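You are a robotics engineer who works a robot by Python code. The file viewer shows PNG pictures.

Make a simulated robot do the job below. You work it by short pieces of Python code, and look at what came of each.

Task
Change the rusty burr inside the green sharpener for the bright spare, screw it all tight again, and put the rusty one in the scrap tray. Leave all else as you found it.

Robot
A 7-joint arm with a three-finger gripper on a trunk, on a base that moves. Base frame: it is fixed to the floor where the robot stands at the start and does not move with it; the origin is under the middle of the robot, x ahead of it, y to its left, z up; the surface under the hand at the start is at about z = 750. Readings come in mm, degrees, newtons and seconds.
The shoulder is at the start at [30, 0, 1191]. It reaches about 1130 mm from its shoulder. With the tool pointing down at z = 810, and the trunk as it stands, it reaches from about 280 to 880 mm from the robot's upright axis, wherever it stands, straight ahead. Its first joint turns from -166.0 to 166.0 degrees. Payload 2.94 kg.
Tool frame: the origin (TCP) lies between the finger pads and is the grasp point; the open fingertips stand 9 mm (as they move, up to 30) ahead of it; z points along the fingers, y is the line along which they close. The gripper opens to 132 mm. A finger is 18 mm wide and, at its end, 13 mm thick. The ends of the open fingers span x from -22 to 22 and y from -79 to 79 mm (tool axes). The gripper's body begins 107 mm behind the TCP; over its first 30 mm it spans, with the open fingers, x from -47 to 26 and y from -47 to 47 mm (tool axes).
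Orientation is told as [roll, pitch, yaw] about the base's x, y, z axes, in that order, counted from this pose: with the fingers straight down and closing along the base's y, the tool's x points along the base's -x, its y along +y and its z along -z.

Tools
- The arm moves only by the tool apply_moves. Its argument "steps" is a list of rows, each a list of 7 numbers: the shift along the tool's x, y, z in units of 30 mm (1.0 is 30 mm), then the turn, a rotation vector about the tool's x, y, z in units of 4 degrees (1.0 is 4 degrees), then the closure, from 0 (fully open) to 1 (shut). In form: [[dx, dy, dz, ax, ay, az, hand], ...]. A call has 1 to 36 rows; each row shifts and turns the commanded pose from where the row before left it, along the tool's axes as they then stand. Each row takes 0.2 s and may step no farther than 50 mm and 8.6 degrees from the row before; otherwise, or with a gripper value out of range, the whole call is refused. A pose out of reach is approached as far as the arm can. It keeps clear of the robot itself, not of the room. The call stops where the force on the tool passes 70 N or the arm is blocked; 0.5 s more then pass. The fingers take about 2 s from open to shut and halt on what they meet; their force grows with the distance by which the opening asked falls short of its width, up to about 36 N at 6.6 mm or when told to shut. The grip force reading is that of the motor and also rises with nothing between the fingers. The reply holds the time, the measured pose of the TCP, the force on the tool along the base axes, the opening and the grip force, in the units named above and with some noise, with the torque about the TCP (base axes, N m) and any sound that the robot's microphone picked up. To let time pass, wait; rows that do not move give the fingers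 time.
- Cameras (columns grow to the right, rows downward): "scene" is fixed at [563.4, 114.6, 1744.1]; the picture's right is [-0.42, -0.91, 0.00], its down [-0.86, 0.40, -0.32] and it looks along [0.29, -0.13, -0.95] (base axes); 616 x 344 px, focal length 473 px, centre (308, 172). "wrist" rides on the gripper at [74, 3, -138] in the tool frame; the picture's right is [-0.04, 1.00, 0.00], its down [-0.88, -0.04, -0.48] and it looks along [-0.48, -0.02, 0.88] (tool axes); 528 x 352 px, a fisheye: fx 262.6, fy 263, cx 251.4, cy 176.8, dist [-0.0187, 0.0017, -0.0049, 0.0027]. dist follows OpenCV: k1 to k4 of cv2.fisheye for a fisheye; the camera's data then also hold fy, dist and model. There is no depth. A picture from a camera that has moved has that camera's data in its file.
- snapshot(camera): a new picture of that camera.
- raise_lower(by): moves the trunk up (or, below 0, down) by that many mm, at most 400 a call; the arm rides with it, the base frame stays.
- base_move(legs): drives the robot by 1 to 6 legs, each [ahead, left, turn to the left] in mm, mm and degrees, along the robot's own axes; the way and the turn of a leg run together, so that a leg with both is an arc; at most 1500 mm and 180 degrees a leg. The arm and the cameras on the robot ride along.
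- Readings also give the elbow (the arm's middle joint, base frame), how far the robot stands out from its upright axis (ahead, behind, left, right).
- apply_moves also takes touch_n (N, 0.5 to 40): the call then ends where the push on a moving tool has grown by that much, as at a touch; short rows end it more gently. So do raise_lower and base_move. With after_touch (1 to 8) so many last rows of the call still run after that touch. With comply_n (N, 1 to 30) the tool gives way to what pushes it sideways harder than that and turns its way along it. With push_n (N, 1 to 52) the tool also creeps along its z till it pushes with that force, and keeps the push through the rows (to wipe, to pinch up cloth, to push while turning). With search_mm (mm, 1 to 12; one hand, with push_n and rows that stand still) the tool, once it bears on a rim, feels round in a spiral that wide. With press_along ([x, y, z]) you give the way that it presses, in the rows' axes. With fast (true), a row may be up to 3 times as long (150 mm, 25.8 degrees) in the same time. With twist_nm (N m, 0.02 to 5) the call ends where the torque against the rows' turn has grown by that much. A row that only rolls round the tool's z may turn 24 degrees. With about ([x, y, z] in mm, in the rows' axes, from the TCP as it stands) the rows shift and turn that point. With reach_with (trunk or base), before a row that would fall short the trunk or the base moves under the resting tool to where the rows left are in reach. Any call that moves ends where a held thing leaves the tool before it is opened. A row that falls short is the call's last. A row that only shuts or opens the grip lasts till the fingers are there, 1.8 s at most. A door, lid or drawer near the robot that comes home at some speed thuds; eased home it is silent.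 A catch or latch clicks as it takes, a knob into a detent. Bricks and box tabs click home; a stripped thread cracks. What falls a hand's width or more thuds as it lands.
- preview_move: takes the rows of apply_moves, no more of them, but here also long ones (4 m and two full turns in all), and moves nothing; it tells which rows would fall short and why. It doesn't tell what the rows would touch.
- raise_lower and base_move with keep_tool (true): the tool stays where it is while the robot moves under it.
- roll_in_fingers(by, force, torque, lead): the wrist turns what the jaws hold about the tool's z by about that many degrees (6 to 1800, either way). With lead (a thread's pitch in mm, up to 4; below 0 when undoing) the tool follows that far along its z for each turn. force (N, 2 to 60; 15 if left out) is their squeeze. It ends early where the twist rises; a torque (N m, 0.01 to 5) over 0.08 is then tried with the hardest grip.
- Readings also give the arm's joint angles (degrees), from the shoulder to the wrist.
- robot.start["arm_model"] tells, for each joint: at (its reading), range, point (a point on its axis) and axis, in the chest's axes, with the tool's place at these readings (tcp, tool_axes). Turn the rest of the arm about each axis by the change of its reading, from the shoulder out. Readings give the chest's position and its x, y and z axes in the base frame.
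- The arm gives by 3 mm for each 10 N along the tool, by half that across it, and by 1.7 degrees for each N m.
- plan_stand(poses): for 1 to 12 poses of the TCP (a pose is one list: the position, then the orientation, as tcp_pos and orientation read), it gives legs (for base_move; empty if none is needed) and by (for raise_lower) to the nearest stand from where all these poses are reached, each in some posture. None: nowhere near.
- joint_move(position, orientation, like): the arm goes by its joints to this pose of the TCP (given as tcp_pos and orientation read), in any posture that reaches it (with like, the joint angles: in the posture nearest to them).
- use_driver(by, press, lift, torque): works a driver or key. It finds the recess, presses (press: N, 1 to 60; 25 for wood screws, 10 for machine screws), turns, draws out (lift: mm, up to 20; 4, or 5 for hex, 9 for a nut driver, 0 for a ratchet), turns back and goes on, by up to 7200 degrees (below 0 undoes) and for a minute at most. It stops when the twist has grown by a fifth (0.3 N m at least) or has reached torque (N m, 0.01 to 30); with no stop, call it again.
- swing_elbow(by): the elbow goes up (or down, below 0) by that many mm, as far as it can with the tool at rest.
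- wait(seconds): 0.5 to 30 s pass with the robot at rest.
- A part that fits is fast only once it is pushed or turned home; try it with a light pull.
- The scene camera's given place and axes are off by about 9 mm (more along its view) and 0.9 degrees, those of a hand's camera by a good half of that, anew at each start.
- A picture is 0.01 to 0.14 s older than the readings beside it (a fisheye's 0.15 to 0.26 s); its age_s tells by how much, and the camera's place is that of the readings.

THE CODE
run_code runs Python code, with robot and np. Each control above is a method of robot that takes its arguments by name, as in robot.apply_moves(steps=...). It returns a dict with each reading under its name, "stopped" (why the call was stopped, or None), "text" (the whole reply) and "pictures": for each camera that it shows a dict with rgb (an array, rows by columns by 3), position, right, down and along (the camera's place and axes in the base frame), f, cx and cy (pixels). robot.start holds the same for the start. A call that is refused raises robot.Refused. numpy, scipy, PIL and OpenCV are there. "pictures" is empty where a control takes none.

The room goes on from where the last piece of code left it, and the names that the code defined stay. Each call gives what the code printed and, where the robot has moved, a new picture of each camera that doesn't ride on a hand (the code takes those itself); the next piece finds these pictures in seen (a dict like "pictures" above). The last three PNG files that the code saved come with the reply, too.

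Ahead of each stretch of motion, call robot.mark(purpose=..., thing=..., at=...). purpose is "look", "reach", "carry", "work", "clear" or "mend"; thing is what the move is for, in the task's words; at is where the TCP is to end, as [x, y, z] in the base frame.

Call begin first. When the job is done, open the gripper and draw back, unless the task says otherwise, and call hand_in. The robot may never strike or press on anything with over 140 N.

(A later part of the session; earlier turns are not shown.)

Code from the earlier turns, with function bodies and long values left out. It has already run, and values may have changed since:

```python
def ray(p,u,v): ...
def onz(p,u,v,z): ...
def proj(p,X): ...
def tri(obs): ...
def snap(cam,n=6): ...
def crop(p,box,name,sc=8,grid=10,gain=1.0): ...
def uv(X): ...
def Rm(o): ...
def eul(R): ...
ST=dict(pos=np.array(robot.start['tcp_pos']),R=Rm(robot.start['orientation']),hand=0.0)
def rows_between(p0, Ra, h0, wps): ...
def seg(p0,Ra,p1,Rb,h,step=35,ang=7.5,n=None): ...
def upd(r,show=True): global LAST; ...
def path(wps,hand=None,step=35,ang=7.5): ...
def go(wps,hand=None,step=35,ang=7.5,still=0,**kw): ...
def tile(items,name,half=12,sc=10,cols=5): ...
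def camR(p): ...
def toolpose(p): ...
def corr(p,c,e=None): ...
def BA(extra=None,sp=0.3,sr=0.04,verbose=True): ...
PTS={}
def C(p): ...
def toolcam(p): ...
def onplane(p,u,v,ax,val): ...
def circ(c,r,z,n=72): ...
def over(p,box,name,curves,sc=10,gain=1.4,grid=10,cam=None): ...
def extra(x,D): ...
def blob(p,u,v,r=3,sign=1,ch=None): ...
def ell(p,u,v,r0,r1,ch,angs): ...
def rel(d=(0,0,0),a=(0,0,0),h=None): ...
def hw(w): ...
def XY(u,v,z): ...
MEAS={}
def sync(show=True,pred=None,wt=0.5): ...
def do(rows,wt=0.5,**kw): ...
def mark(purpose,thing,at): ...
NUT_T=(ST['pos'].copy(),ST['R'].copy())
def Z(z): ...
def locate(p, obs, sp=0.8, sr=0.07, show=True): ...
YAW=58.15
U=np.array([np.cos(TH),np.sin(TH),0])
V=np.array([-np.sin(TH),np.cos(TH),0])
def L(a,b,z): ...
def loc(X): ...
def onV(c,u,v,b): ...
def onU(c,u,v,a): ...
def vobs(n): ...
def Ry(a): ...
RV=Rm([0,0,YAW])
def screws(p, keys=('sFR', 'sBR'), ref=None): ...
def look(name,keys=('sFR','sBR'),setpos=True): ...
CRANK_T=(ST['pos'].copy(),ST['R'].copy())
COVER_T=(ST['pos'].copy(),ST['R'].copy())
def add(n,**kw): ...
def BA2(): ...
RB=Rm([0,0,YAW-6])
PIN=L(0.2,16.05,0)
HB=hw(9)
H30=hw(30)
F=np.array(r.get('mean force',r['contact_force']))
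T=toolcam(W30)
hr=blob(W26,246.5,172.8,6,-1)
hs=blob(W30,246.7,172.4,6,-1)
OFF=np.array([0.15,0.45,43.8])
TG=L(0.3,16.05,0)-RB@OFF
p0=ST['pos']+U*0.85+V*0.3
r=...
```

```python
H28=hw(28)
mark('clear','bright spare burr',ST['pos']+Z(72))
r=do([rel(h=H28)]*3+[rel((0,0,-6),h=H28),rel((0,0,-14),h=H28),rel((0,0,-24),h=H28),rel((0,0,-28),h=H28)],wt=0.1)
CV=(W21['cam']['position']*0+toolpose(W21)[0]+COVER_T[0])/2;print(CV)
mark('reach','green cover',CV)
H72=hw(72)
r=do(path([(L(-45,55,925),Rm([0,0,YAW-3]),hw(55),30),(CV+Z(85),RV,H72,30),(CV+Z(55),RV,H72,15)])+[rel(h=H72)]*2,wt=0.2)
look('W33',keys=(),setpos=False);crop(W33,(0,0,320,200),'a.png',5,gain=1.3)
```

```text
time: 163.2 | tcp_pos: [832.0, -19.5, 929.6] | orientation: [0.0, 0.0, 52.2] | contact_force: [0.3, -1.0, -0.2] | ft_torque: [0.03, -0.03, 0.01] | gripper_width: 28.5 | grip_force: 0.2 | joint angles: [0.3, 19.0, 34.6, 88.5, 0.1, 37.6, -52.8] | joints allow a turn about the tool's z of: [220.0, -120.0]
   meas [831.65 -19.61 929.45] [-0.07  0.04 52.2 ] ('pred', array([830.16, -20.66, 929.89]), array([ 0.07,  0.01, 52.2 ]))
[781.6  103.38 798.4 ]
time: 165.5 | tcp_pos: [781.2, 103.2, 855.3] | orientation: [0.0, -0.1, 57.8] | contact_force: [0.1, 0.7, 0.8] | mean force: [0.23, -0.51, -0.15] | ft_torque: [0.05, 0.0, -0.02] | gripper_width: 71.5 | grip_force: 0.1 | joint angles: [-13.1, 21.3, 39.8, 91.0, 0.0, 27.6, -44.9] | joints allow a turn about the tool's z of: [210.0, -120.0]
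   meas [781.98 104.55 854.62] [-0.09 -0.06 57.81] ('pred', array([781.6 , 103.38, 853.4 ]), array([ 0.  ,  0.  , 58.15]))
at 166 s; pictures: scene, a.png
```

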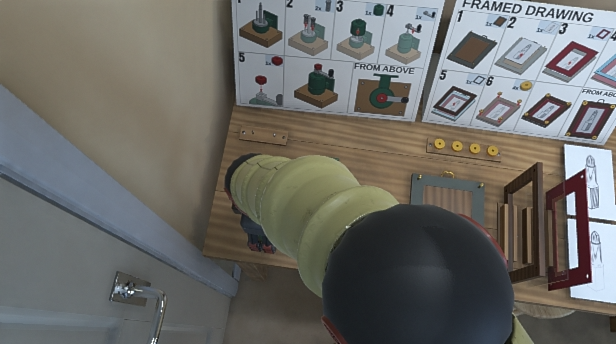

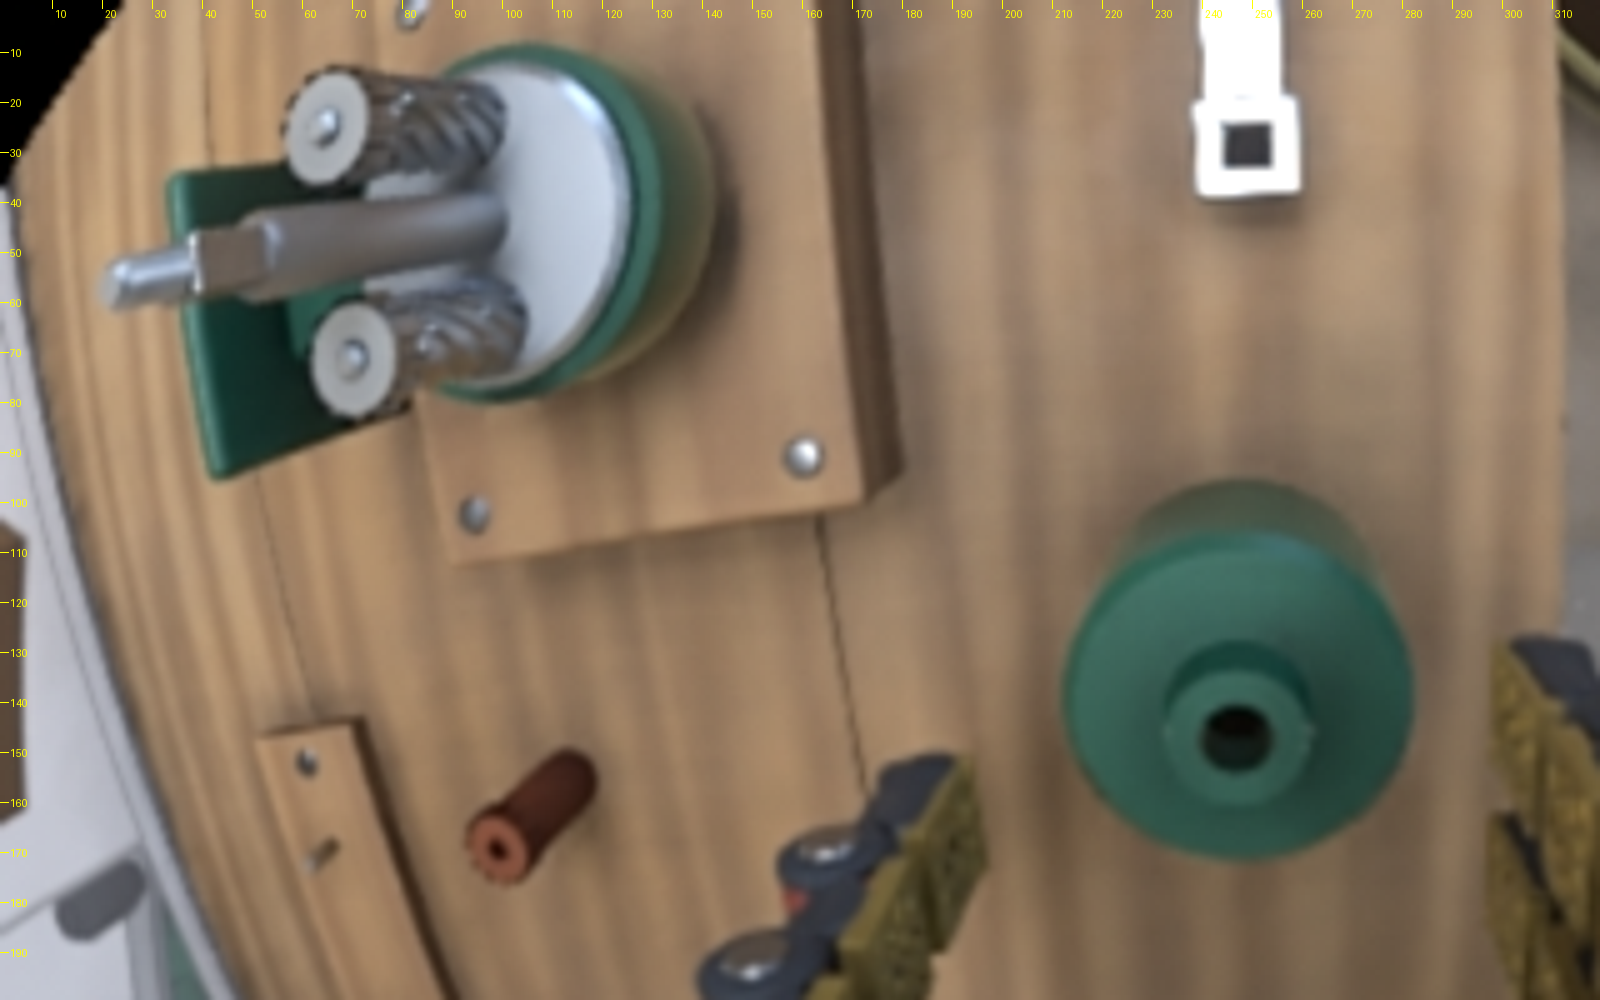

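```python
T=toolcam(W33);h0=onplane(T,246.1,187.6,2,-8.3);print('in-hand before',h0)
h1=onplane(T,246.8,147.2,2,-8.3+MEAS['pos'][2]-CV[2]);print('now',h1)
tg=MEAS['pos']+MEAS['R']@(h1-h0);print(tg,CV)
tg=(tg+CV)/2
r=do(path([(tg+Z(8),RV,hw(70),12),(tg,RV,hw(66),4)])+[rel(h=hw(60))]+[rel(h=hw(52))]*4,wt=0.2)
look('W34',keys=(),setpos=False);crop(W34,(170,45,320,230),'b.png',6,gain=1.2)
if abs(r['gripper_width']-56.7)<1:
    mark('carry','green cover',L(0,0,858))
    p0=ST['pos'].copy()
    r=do(path([(p0+Z(10),RV,None,10),(p0+Z(90),RV,None,28),(L(-90,82,935),RV),(L(-50,45,962),RV),(L(-10,9,962),RV,None,28),(L(0.1,0,956),RV,None,8)])+[rel()]*3,wt=0.2)
    look('W35',setpos=False);crop(W35,(170,45,320,230),'a.png',6,gain=1.2)
```

```text
in-hand before [-0.8   0.62 -8.3 ]
now [ 1.24  0.36 47.92]
[781.22 102.7  798.4 ] [781.6  103.38 798.4 ]
time: 168.6 | tcp_pos: [781.7, 102.7, 796.9] | orientation: [0.1, -0.1, 58.2] | contact_force: [0.1, -0.4, -0.3] | mean force: [0.0, 0.31, 0.16] | ft_torque: [0.0, -0.01, 0.02] | gripper_width: 56.7 | grip_force: 23.2 | joint angles: [-12.9, 27.1, 41.8, 87.8, 0.4, 23.1, -45.9] | joints allow a turn about the tool's z of: [210.0, -120.0]
   meas [781.66 102.84 796.22] [ 0.04 -0.07 58.26] ('pred', array([781.41, 103.04, 798.4 ]), array([ 0.  ,  0.  , 58.15]))
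time: 171.7 | tcp_pos: [823.3, -33.5, 956.9] | orientation: [0.1, -0.1, 58.2] | contact_force: [0.2, -1.4, -0.6] | mean force: [0.19, 0.07, -1.15] | ft_torque: [0.0, -0.01, 0.02] | gripper_width: 56.7 | grip_force: 22.7 | joint angles: [1.8, 15.8, 33.9, 90.4, 0.2, 39.6, -60.5] | joints allow a turn about the tool's z of: [230.0, -110.0]
   meas [822.55 -32.79 957.16] [ 0.07 -0.06 58.26] ('pred', array([821.03, -33.65, 956.  ]), array([ 0.  ,  0.  , 58.15]))
   located [822.75 -33.14 957.04] [ 0.02 -0.   58.31] e [ 0.17 -0.3  -0.11 -0.02 -0.01 -0.  ] res [-0.12 -0.01  0.06 -0.03]
   local [  1.29   1.34 957.04]
at 172 s; pictures: scene, b.png, a.png
```

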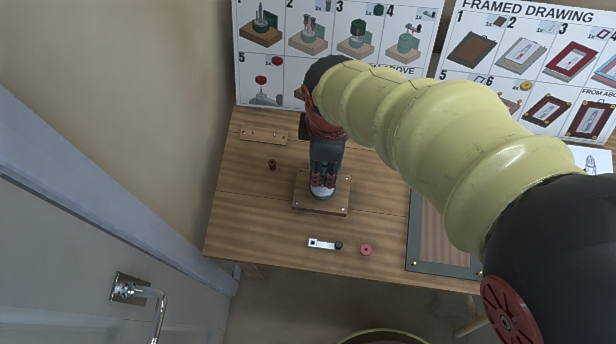

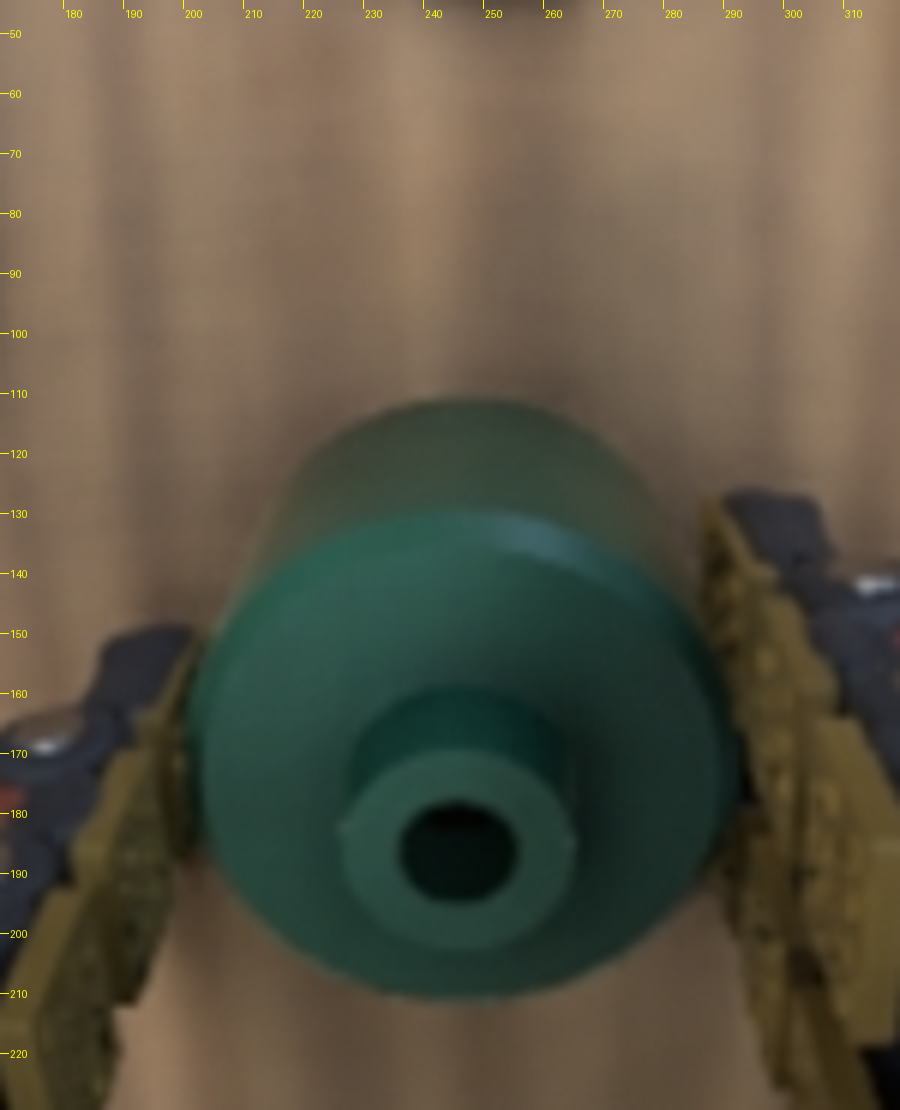

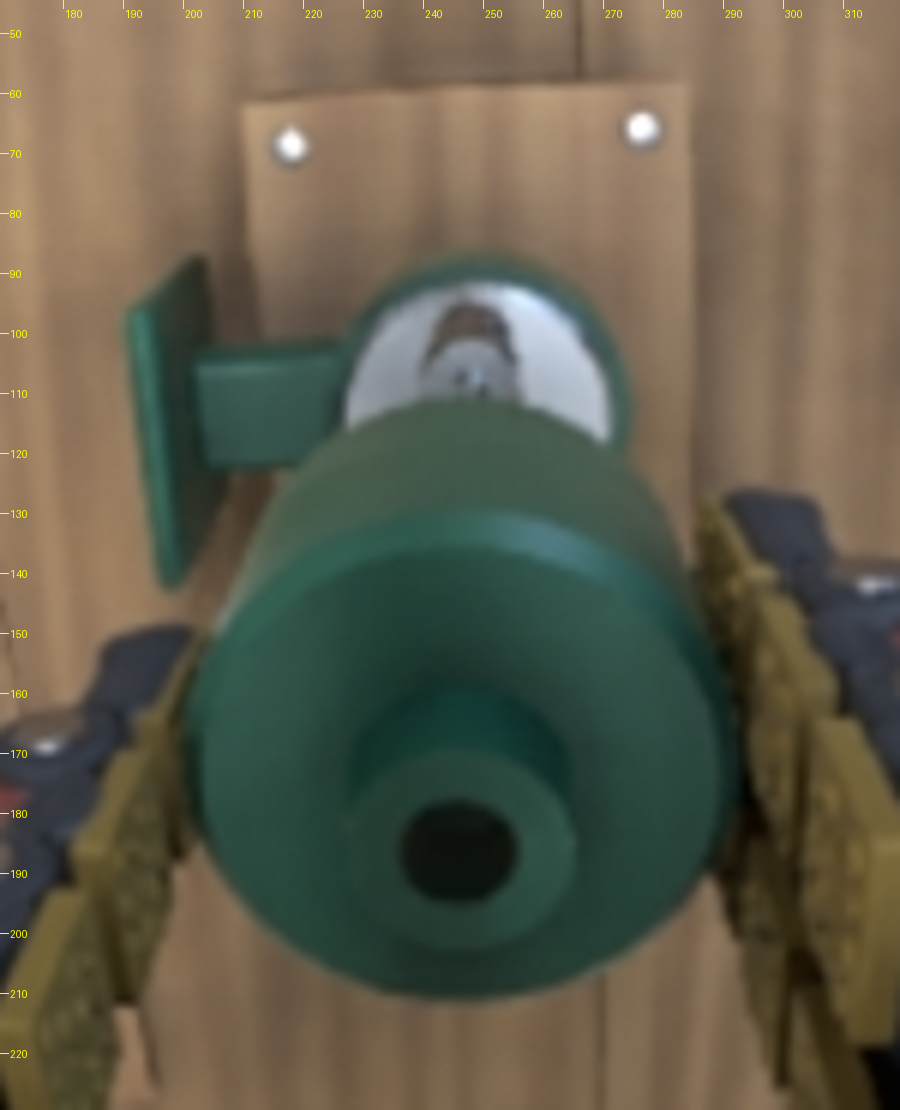

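```python
TG=L(0.7,0.9,0);ST['pos'][:2]=(ST['pos'][:2]+W35['tp'][:2])/2
r=do(path([(TG+Z(912),RV,None,9),(TG+Z(904),RV,None,4)])+[rel()]*2,wt=0.2,touch_n=4)
look('W36',setpos=False);crop(W36,(170,45,320,230),'b.png',6,gain=1.2)
e=(TG-W36['tp'])*[1,1,0];print('err',e)
if not r['stopped'] and np.linalg.norm(e)<2.5:
    p0=(ST['pos']+e*0.85)*[1,1,0]
    r=do(path([(p0+Z(901),None,None,2),(p0+Z(864),None,None,2.2),(p0+Z(853),None,None,1.0)]),wt=0.2,touch_n=6)
    look('W37',setpos=False);crop(W37,(170,45,320,230),'a.png',6,gain=1.2)
```

```text
time: 174.4 | tcp_pos: [822.7, -32.7, 903.6] | orientation: [0.1, -0.1, 58.2] | contact_force: [0.0, -0.4, -0.7] | mean force: [0.43, 0.08, -0.98] | ft_torque: [-0.01, 0.0, 0.02] | gripper_width: 56.7 | grip_force: 23.6 | joint angles: [1.7, 19.8, 36.3, 89.2, 0.3, 34.4, -60.4] | joints allow a turn about the tool's z of: [230.0, -110.0]
   meas [821.8  -32.95 903.02] [ 0.07 -0.03 58.26] ('pred', array([822.02, -33.2 , 904.  ]), array([ 0.  ,  0.  , 58.15]))
   located [821.12 -32.32 903.01] [ 0.09  0.04 58.32] e [-0.59  0.55 -0.01  0.04  0.04 -0.  ] res [ 0.07  0.12  0.07 -0.1 ]
   local [ -0.53   1.18 903.01]
err [ 0.9  -0.88 -0.  ]
time: 180.9 | tcp_pos: [822.3, -33.0, 858.7] | orientation: [0.0, -0.1, 58.2] | contact_force: [1.2, 0.6, -1.4] | ft_torque: [0.07, -0.07, -0.02] | gripper_width: 56.7 | grip_force: 23.2 | joint angles: [1.8, 23.9, 38.0, 87.3, 0.3, 30.4, -60.6] | joints allow a turn about the tool's z of: [230.0, -110.0] | stopped in row 30: the force on the tool changed by as much as was asked; the commanded pose now lies on the row's line, as far along as the tool got
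   meas [821.79 -33.38 858.85] [ 0.02 -0.09 58.25] 
   located [821.7  -33.19 858.63] [ 0.05 -0.08 58.29] e [-0.08  0.17 -0.23  0.01  0.01 -0.01] res [-0.1   0.08  0.12 -0.08]
   local [  0.42   0.75 858.63]
at 181 s; pictures: scene, b.png, a.png
```

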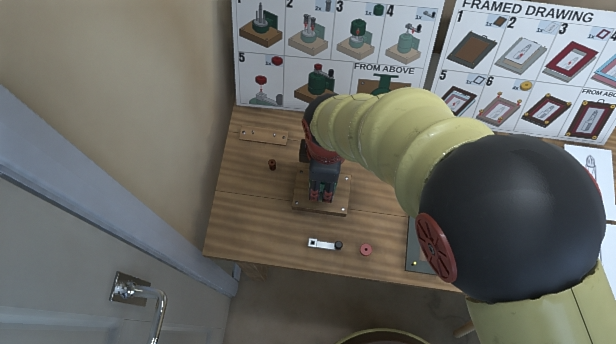

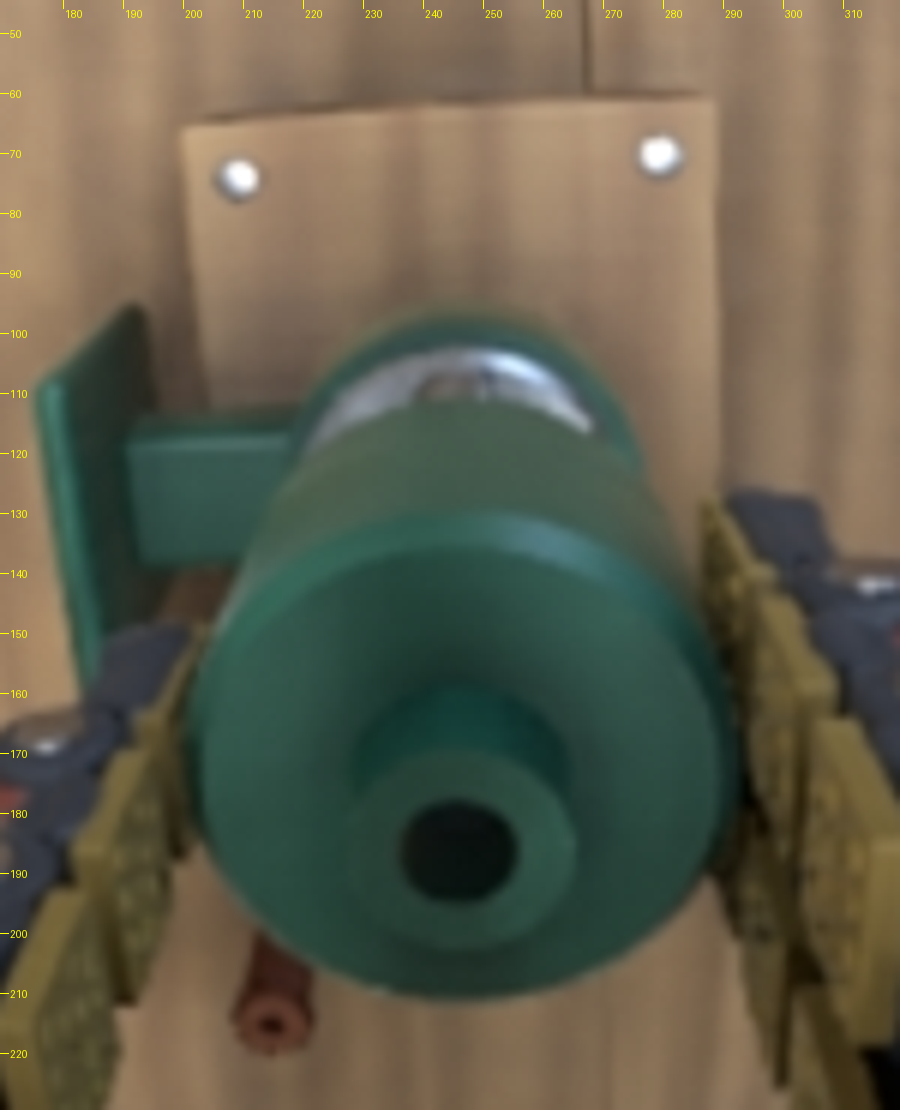

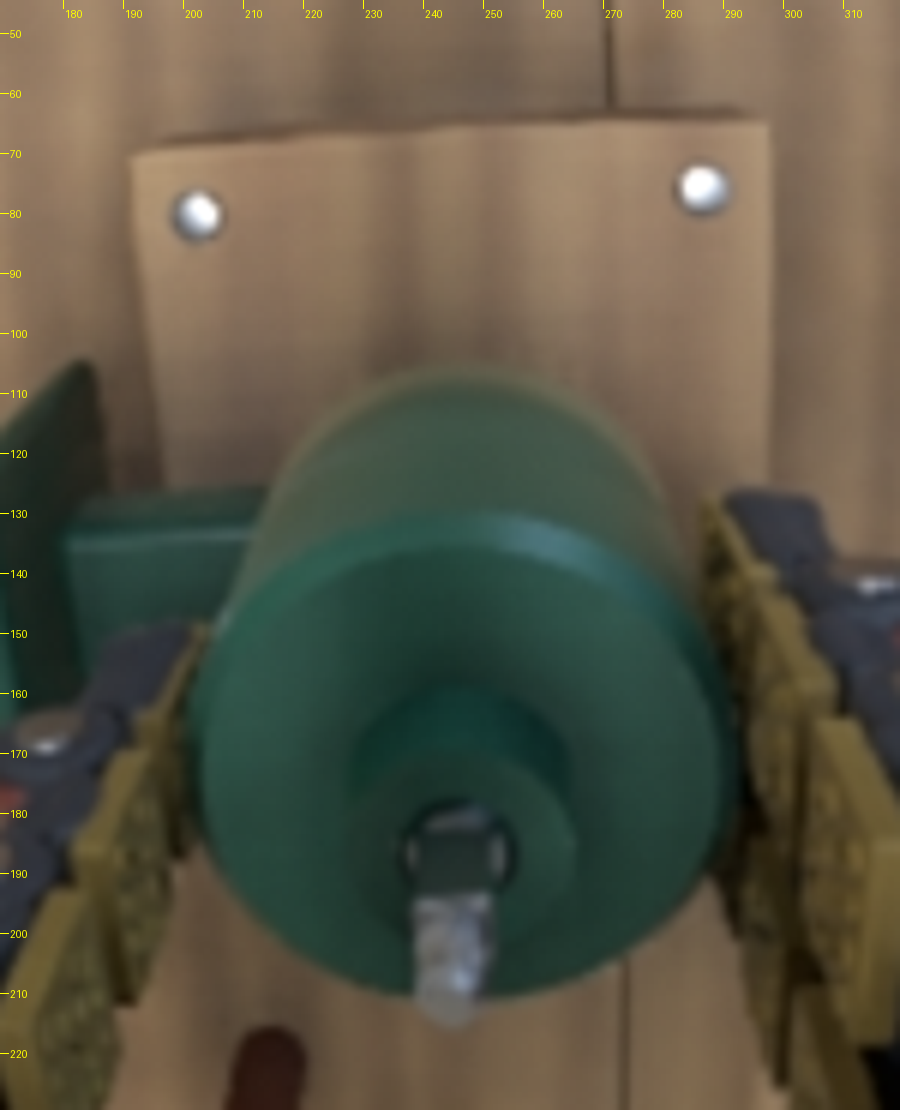

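```python
mark('clear','green cover',ST['pos']+Z(72))
r=do([rel(h=H72)]*3+[rel((0,0,-10),h=H72),rel((0,0,-28),h=H72),rel((0,0,-34),h=H72)],wt=0.1)
CK=CRANK_T[0].copy();print(CK)
mark('reach','crank',CK)
r=do(path([(L(-55,2,940),RV,hw(50),30),(L(-100,4,915),RV,H30,30),(CK+Z(85),RV,H30,30),(CK+Z(40),RV,H30,25),(CK+Z(22),RV,H30,10)])+[rel(h=H30)]*2,wt=0.2)
look('W38',keys=(),setpos=False);crop(W38,(190,55,310,195),'a.png',8,gain=1.0)
```

```text
time: 183.0 | tcp_pos: [821.8, -34.8, 932.8] | orientation: [0.0, -0.1, 58.2] | contact_force: [-1.2, -0.2, -0.9] | ft_torque: [-0.02, 0.01, 0.02] | gripper_width: 72.2 | grip_force: 0.0 | joint angles: [1.9, 17.7, 35.0, 89.8, 0.2, 37.2, -60.6] | joints allow a turn about the tool's z of: [230.0, -110.0]
   meas [822.47 -34.48 932.1 ] [-0.01 -0.09 58.23] ('pred', array([821.75, -33.49, 930.85]), array([ 0.02, -0.09, 58.25]))
[728.95  29.92 783.7 ]
time: 185.4 | tcp_pos: [729.6, 31.2, 805.5] | orientation: [-0.1, 0.1, 58.0] | contact_force: [0.2, 0.3, 0.2] | mean force: [0.28, 0.63, -0.43] | ft_torque: [0.03, -0.01, -0.01] | gripper_width: 29.6 | grip_force: 0.1 | joint angles: [-5.9, 19.7, 45.8, 96.4, -0.3, 17.8, -52.0] | joints allow a turn about the tool's z of: [220.0, -120.0]
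   meas [729.45  31.53 805.36] [-0.1   0.08 58.  ] ('pred', array([728.95,  29.92, 805.7 ]), array([ 0.  ,  0.  , 58.15]))
at 185 s; pictures: scene, a.png
```

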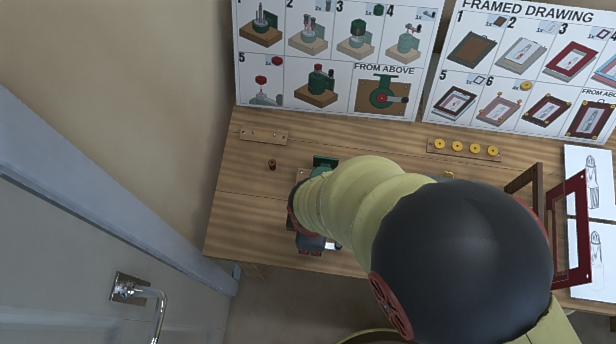

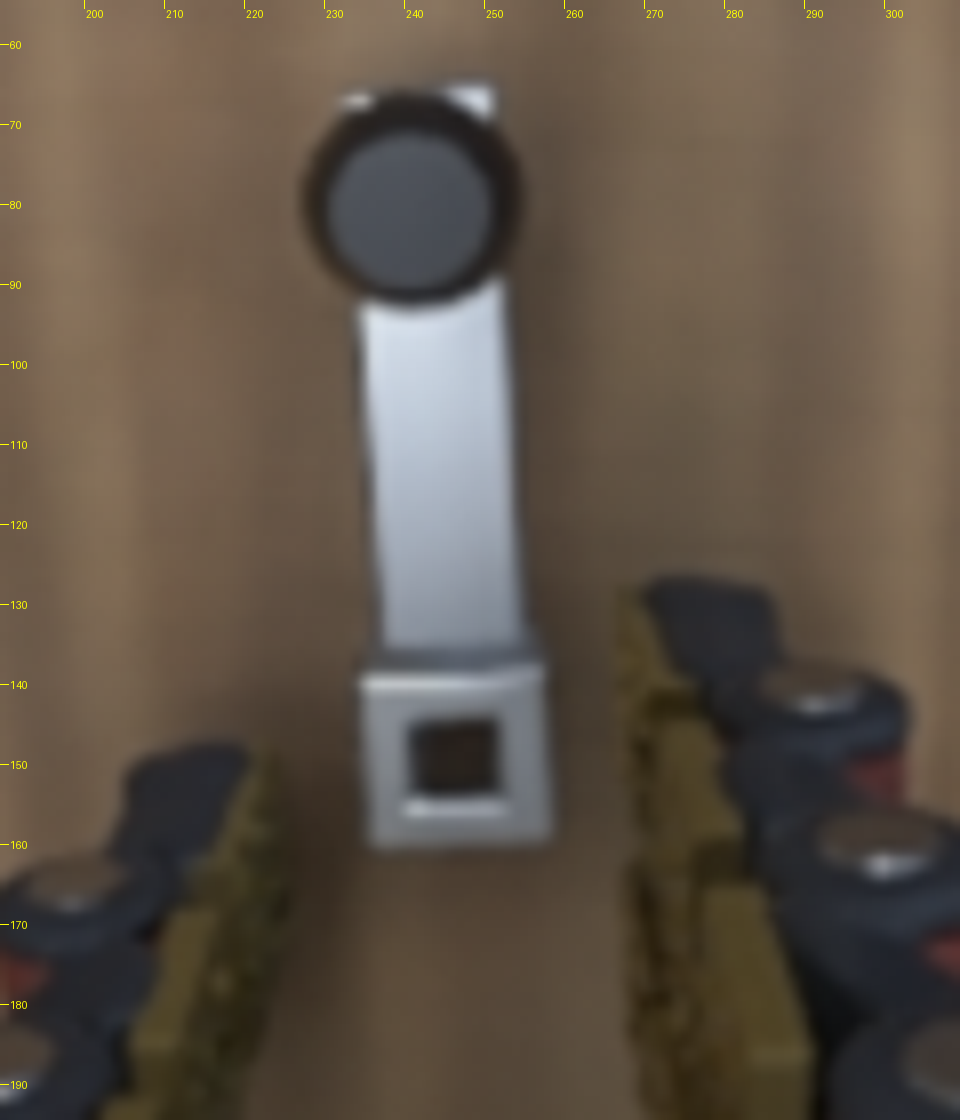

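```python
T=toolcam(W38);h0=onplane(T,245.9,162.3,2,20.8);h1=onplane(T,246.5,149.5,2,20.8+MEAS['pos'][2]-CK[2]);print(h0,h1)
tg=MEAS['pos']+MEAS['R']@(h1-[0.3,h0[1],h0[2]]);print(tg,CK)
tg=0.6*tg+0.4*CK+Z(0.3)
r=do(path([(tg+Z(6),RV,H30,8),(tg,RV,hw(26),3)])+[rel(h=hw(21))]+[rel(h=hw(11))]*4,wt=0.2)
look('W39',keys=(),setpos=False);crop(W39,(190,55,310,195),'b.png',8,gain=1.0)
if abs(r['gripper_width']-17.8)<0.8:
    mark('carry','crank',L(0,0,903))
    p0=ST['pos'].copy()
    r=do(path([(p0+Z(10),RV,None,10),(p0+Z(95),RV,None,30),(L(-98,4,920),RV,None,25),(L(-55,2,942),RV,None,25),(L(-10,0.5,942),RV,None,23),(L(0.5,0.5,937),RV,None,7),(L(0.5,0.5,931),RV,None,3)])+[rel()]*3,wt=0.2)
    look('W40',setpos=False);crop(W40,(190,55,310,195),'a.png',8,gain=1.2)
```

```text
[ 1.44  0.15 20.8 ] [ 1.63  0.23 42.46]
[728.68  30.4  783.7 ] [728.95  29.92 783.7 ]
time: 188.1 | tcp_pos: [730.5, 28.5, 782.6] | orientation: [0.0, 0.3, 58.0] | contact_force: [0.4, 0.2, 0.1] | mean force: [0.03, -0.01, 0.06] | ft_torque: [0.0, 0.01, 0.01] | gripper_width: 18.1 | grip_force: 25.0 | joint angles: [-5.7, 22.4, 46.6, 94.6, -0.7, 16.3, -51.8] | joints allow a turn about the tool's z of: [220.0, -120.0]
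   meas [729.57  28.79 782.58] [-0.02  0.36 58.04] ('pred', array([728.79,  30.21, 784.  ]), array([ 0.  ,  0.  , 58.15]))
time: 191.6 | tcp_pos: [823.4, -34.9, 931.8] | orientation: [0.0, 0.3, 58.0] | contact_force: [0.7, -0.1, -0.4] | mean force: [-0.1, 0.16, -0.55] | ft_torque: [0.01, -0.02, -0.02] | gripper_width: 18.1 | grip_force: 25.2 | joint angles: [1.8, 17.8, 35.1, 89.7, -0.3, 37.2, -59.7] | joints allow a turn about the tool's z of: [230.0, -110.0]
   meas [822.21 -35.06 930.64] [ 0.07  0.31 58.04] ('pred', array([821.64, -33.44, 931.  ]), array([ 0.  ,  0.  , 58.15]))
   located [822.54 -35.22 930.54] [ 0.11  0.32 58.07] e [ 0.28 -0.13 -0.1  -0.01 -0.02 -0.01] res [-0.12  0.06  0.06 -0.06]
   local [  2.2   -0.54 930.54]
at 192 s; pictures: scene, b.png, a.png
```

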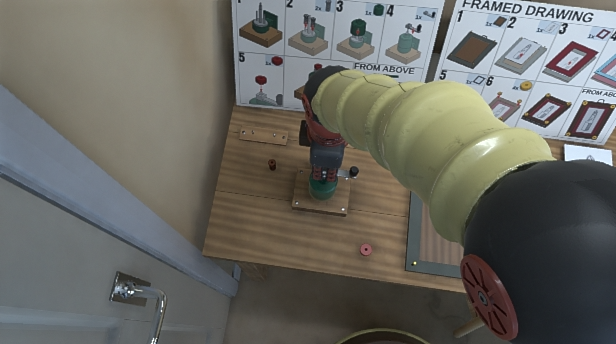

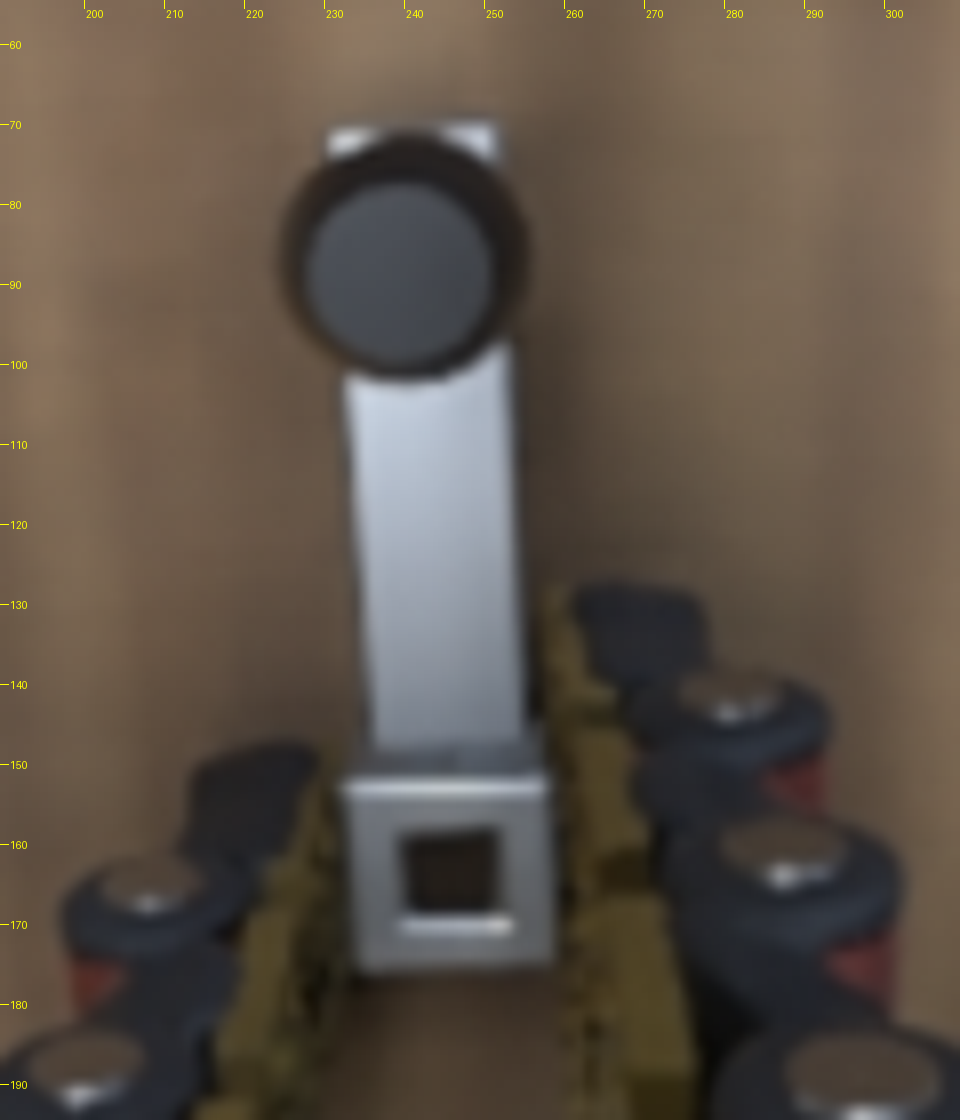

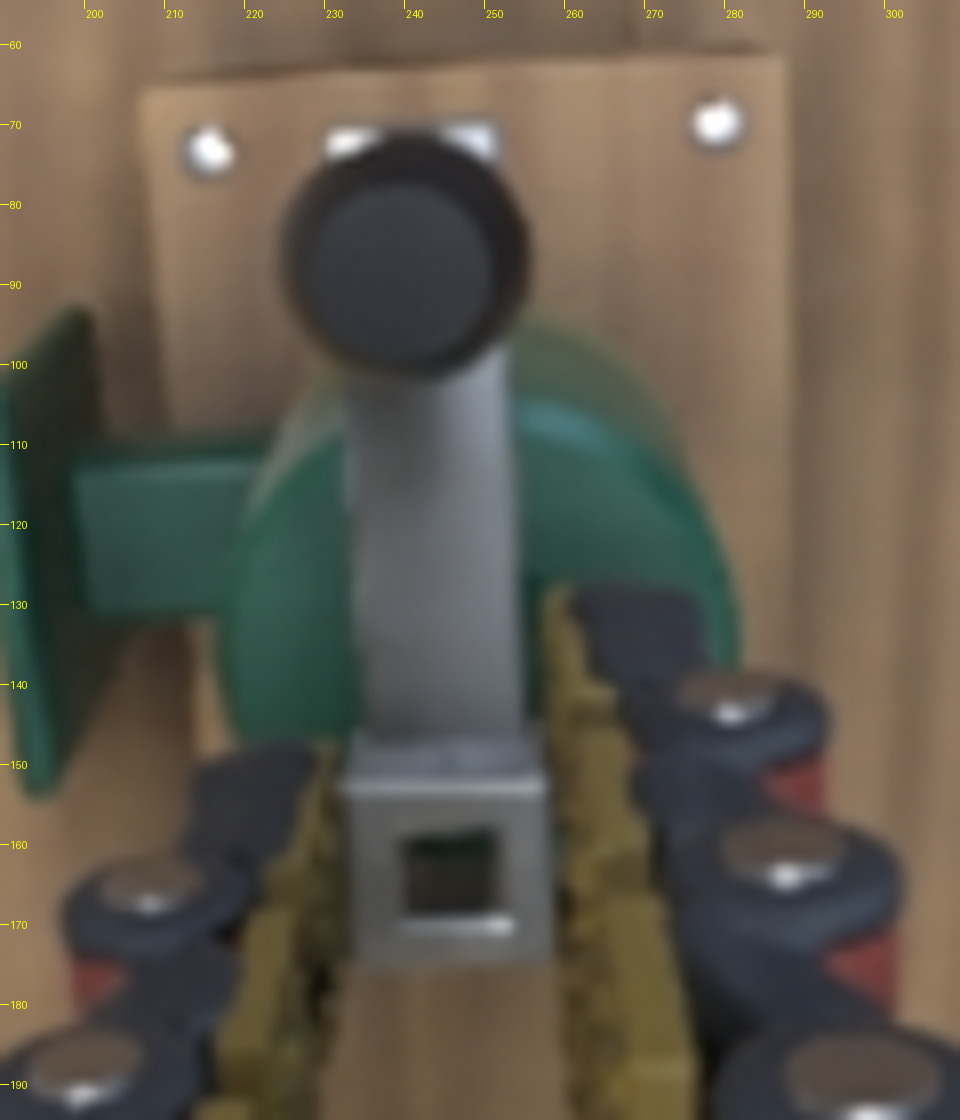

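```python
TG=L(0.4,0.6,0);e=(TG-W40['tp'])*[1,1,0]
p0=(ST['pos']+e*0.85)*[1,1,0]
r=do(path([(p0+Z(928.5),None,None,2),(p0+Z(918),None,None,2)])+[rel()]*2,wt=0.0,touch_n=4)
look('W41',setpos=False);crop(W41,(190,55,310,195),'a.png',8,gain=1.2)
e=(TG-W41['tp'])*[1,1,0];print('err',e)
```

```text
time: 193.8 | tcp_pos: [820.2, -34.5, 916.8] | orientation: [-0.1, 0.3, 58.0] | contact_force: [1.3, -0.4, -0.5] | mean force: [1.04, -0.44, -0.79] | ft_torque: [0.05, -0.02, -0.01] | gripper_width: 18.1 | grip_force: 25.4 | joint angles: [1.7, 18.5, 35.9, 89.8, -0.4, 35.6, -59.5] | joints allow a turn about the tool's z of: [230.0, -110.0]
   meas [819.36 -34.05 916.67] [-0.09  0.29 57.99] ('pred', array([820.96, -32.13, 918.  ]), array([ 0.01,  0.06, 58.13]))
   located [819.97 -33.4  916.77] [-0.09  0.23 57.97] e [ 0.52  0.56  0.04  0.04 -0.03  0.  ] res [-0.04  0.07  0.02  0.07]
   local [ -0.93  -0.35 916.77]
err [ 1.63  0.1  -0.  ]
at 194 s; pictures: scene, a.png
```

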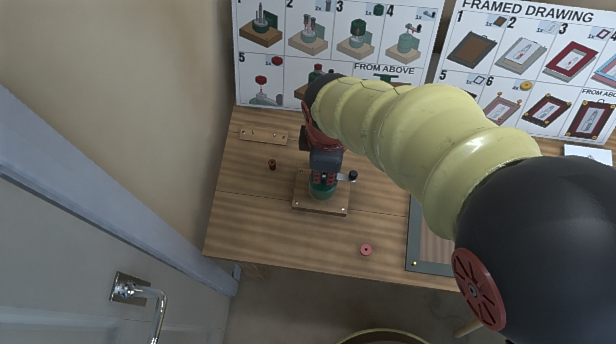

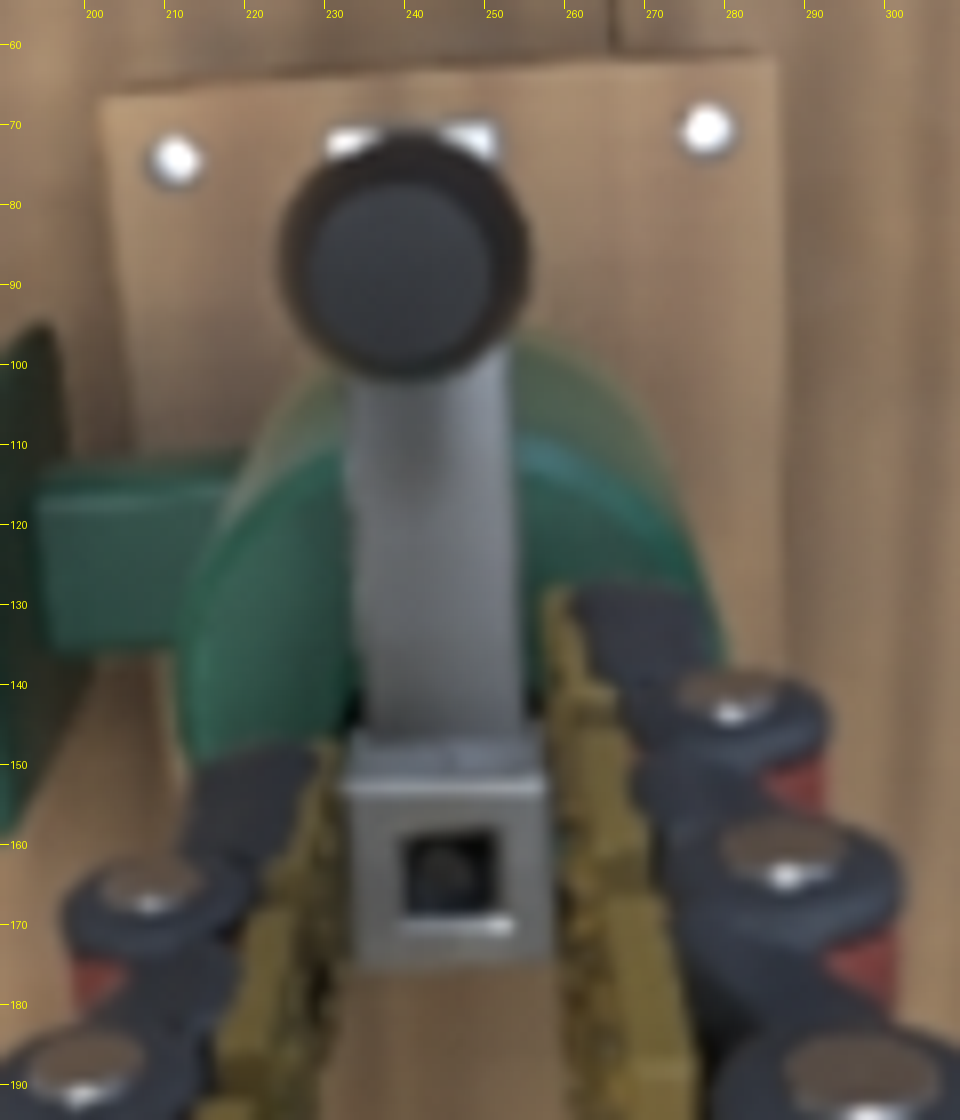

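```python
p0=(ST['pos']+e*0.75)*[1,1,0]
r=do(path([(p0+Z(917.5),None,None,1.0)])+[rel()]+[rel((0,0,1.0))]*6+[rel((0,0,1.5))]*4+[rel((0,0,1.0))]*8,wt=0.0,touch_n=5)
look('W42',setpos=False);crop(W42,(190,55,310,195),'a.png',8,gain=1.2)
e=(TG-W42['tp'])*[1,1,0];print('err',e)
```

```text
time: 195.9 | tcp_pos: [822.2, -33.3, 914.9] | orientation: [0.1, -0.1, 58.0] | contact_force: [0.8, -0.3, -0.2] | ft_torque: [0.0, 0.02, -0.01] | gripper_width: 18.1 | grip_force: 25.3 | joint angles: [1.8, 18.8, 35.9, 89.6, 0.3, 35.5, -60.2] | joints allow a turn about the tool's z of: [230.0, -110.0] | stopped in row 8: the force on the tool changed by as much as was asked; the commanded pose now lies on the row's line, as far along as the tool got
   meas [821.23 -32.44 915.15] [ 0.06 -0.13 57.99] 
   located [820.81 -32.66 915.  ] [ 0.03 -0.13 57.98] e [-0.36 -0.2  -0.11 -0.01  0.02  0.  ] res [-0.03 -0.04  0.07 -0.03]
   local [ -0.61   0.72 915.  ]
err [ 0.79 -0.64 -0.  ]
at 196 s; pictures: scene, a.png
```

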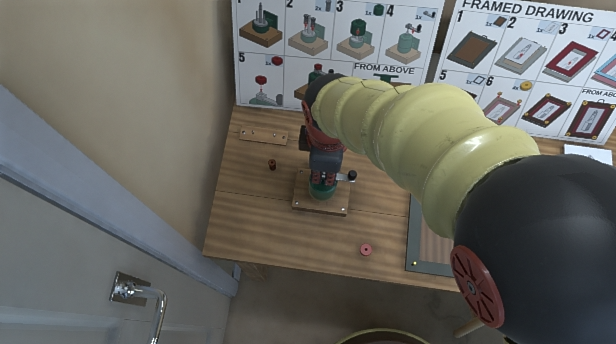

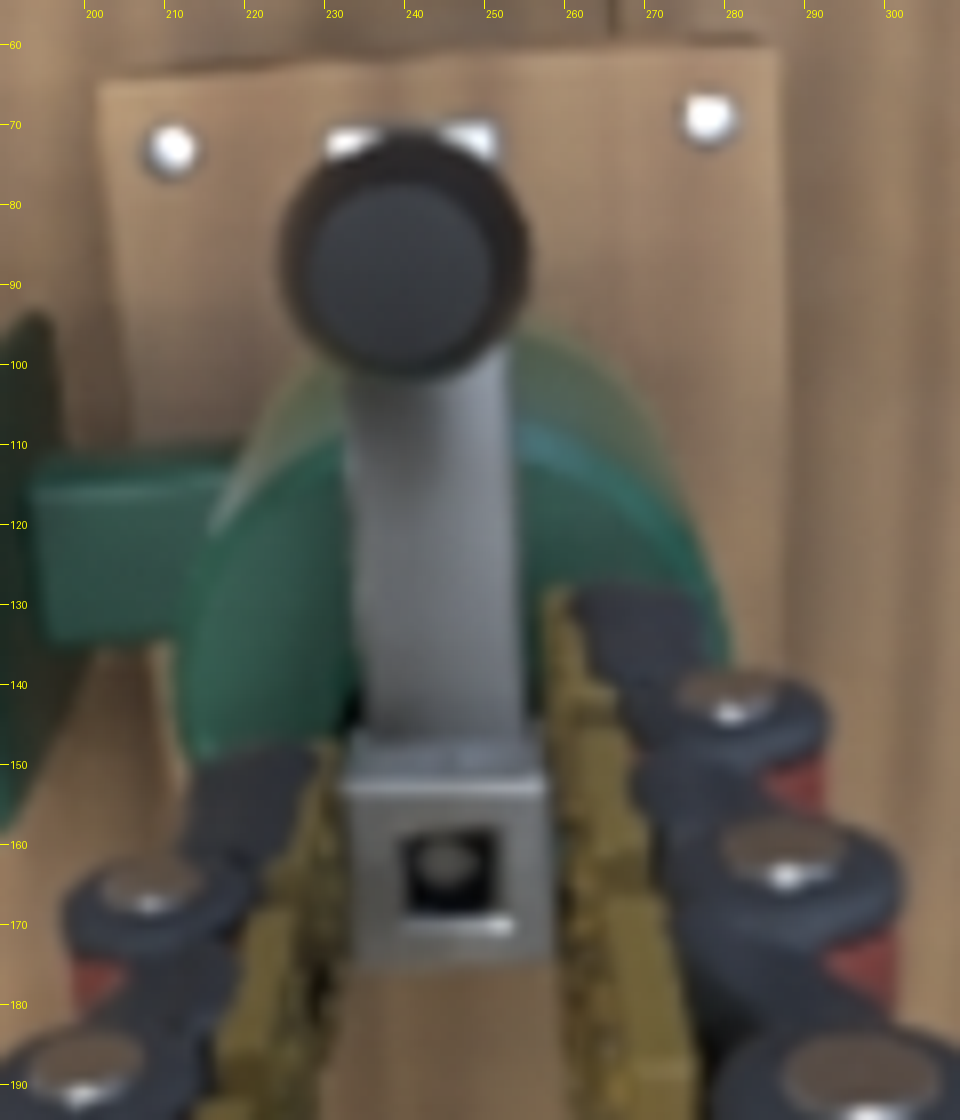

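```python
mark('work','crank',L(0.4,0.6,903))
r=do([rel((0,-0.9,0))]+[rel()]+[rel((0,0,0.8))]*5+[rel((0,0,1.4))]*4+[rel((0,0,1.0))]*8,wt=0.0,touch_n=6)
look('W43',setpos=False);crop(W43,(190,55,310,195),'a.png',8,gain=1.2)
if W43['tp'][2]>910:
    r=do([rel()]*3,push_n=10,search_mm=2)
    look('W43',setpos=False);crop(W43,(190,55,310,195),'b.png',8,gain=1.2)
```

```text
time: 199.9 | tcp_pos: [821.6, -34.2, 902.1] | orientation: [0.3, 0.4, 58.0] | contact_force: [-1.9, -1.6, -0.5] | ft_torque: [-0.04, 0.06, 0.0] | gripper_width: 18.1 | grip_force: 26.2 | joint angles: [1.6, 20.2, 36.2, 88.7, -0.3, 35.0, -59.6] | joints allow a turn about the tool's z of: [230.0, -110.0] | stopped in row 17: the force on the tool changed by as much as was asked; the commanded pose now lies on the row's line, as far along as the tool got
   meas [820.89 -34.24 902.57] [ 0.34  0.45 58.04] 
   located [821.64 -33.26 902.72] [ 0.37  0.44 58.07] e [ 0.64  0.86  0.07  0.05 -0.04 -0.  ] res [-0.03  0.14  0.02  0.05]
   local [  0.4    0.66 902.72]
at 200 s; pictures: scene, a.png
```

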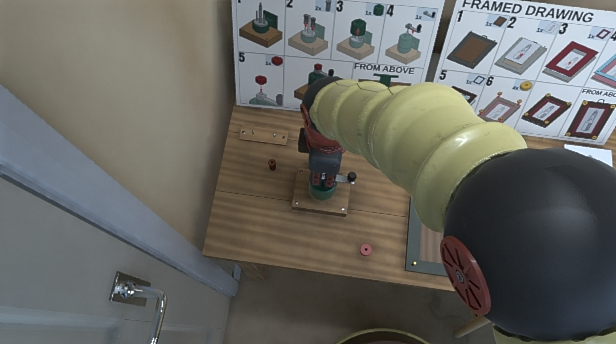

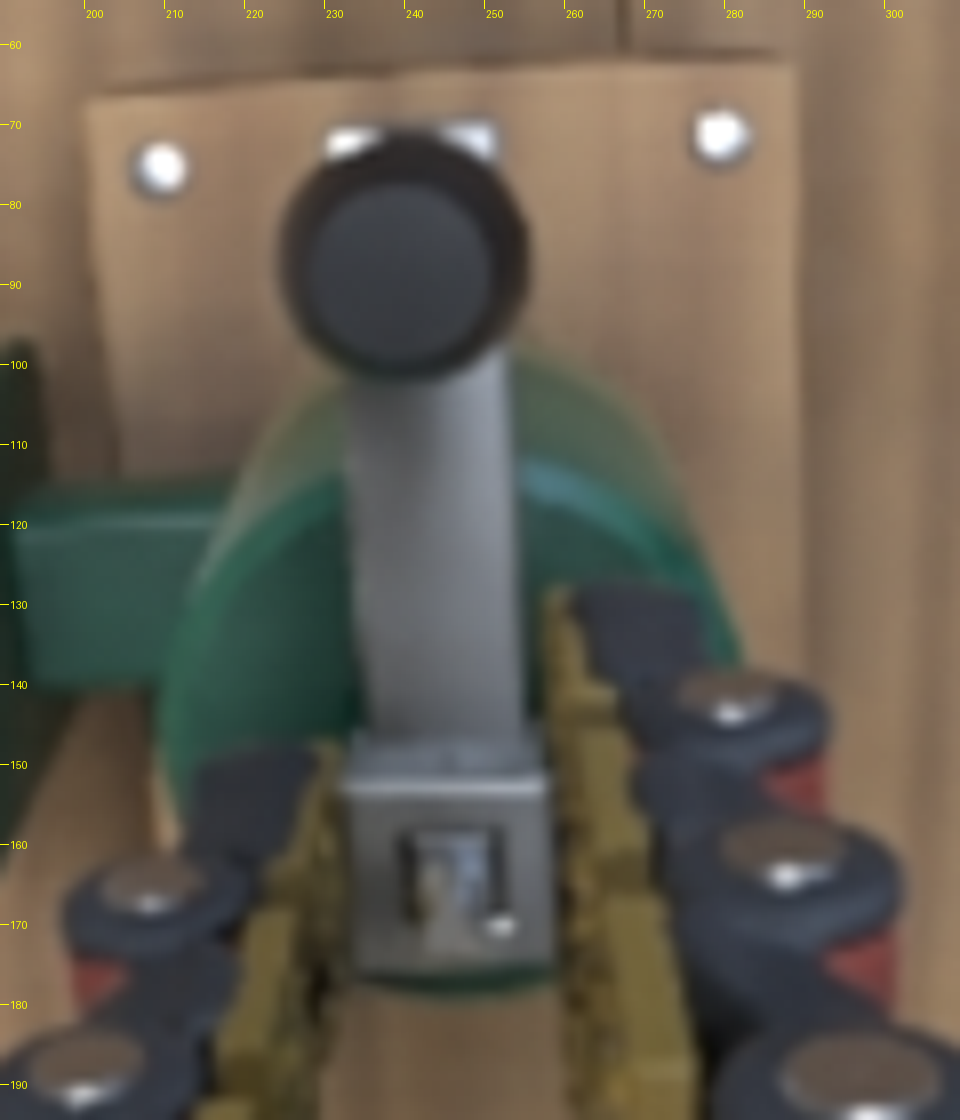

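```python
mark('clear','crank',ST['pos']+Z(42))
r=do([rel(h=H30)]*3+[rel((0,0,-8),h=H30),rel((0,0,-16),h=H30),rel((0,0,-18),h=H30)],wt=0.1)
NT=NUT_T[0].copy();print(NT);H38=hw(38)
mark('reach','red nut',NT)
r=do(path([(L(-55,-40,948),RV,H38,34),(L(-100,-92,905),RV,H38,34),(NT+Z(60),RV,H38,32),(NT+Z(36),RV,H38,24),(NT+Z(22),RV,H38,8)])+[rel(h=H38)]*2,wt=0.2)
look('W44',keys=(),setpos=False);crop(W44,(190,100,310,200),'a.png',8,gain=1.2)
S3=snap('scene');crop(S3,(295,150,365,210),'c.png',12)
```

```text
time: 202.2 | tcp_pos: [821.1, -32.3, 945.4] | orientation: [-0.2, -0.2, 58.0] | contact_force: [-0.8, 0.2, -0.5] | ft_torque: [-0.01, -0.03, 0.01] | gripper_width: 29.7 | grip_force: 0.0 | joint angles: [1.7, 16.3, 34.7, 90.5, 0.2, 38.1, -60.0] | joints allow a turn about the tool's z of: [230.0, -110.0]
   meas [820.87 -31.95 945.2 ] [-0.16 -0.14 57.99] ('pred', array([821.28, -34.09, 944.56]), array([ 0.34,  0.45, 58.04]))
[668.35 -66.87 784.92]
time: 204.9 | tcp_pos: [670.6, -64.9, 807.4] | orientation: [-0.3, -0.2, 58.0] | contact_force: [0.3, -0.9, -0.5] | mean force: [-0.08, 0.27, -0.32] | ft_torque: [0.0, -0.01, 0.0] | gripper_width: 37.6 | grip_force: 0.1 | joint angles: [6.9, 13.8, 49.6, 103.7, 0.4, 12.3, -65.5] | joints allow a turn about the tool's z of: [240.0, -100.0]
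   meas [670.09 -64.46 807.19] [-0.26 -0.2  58.01] ('pred', array([668.35, -66.87, 806.92]), array([ 0.  ,  0.  , 58.15]))
at 205 s; pictures: scene, a.png, c.png
```

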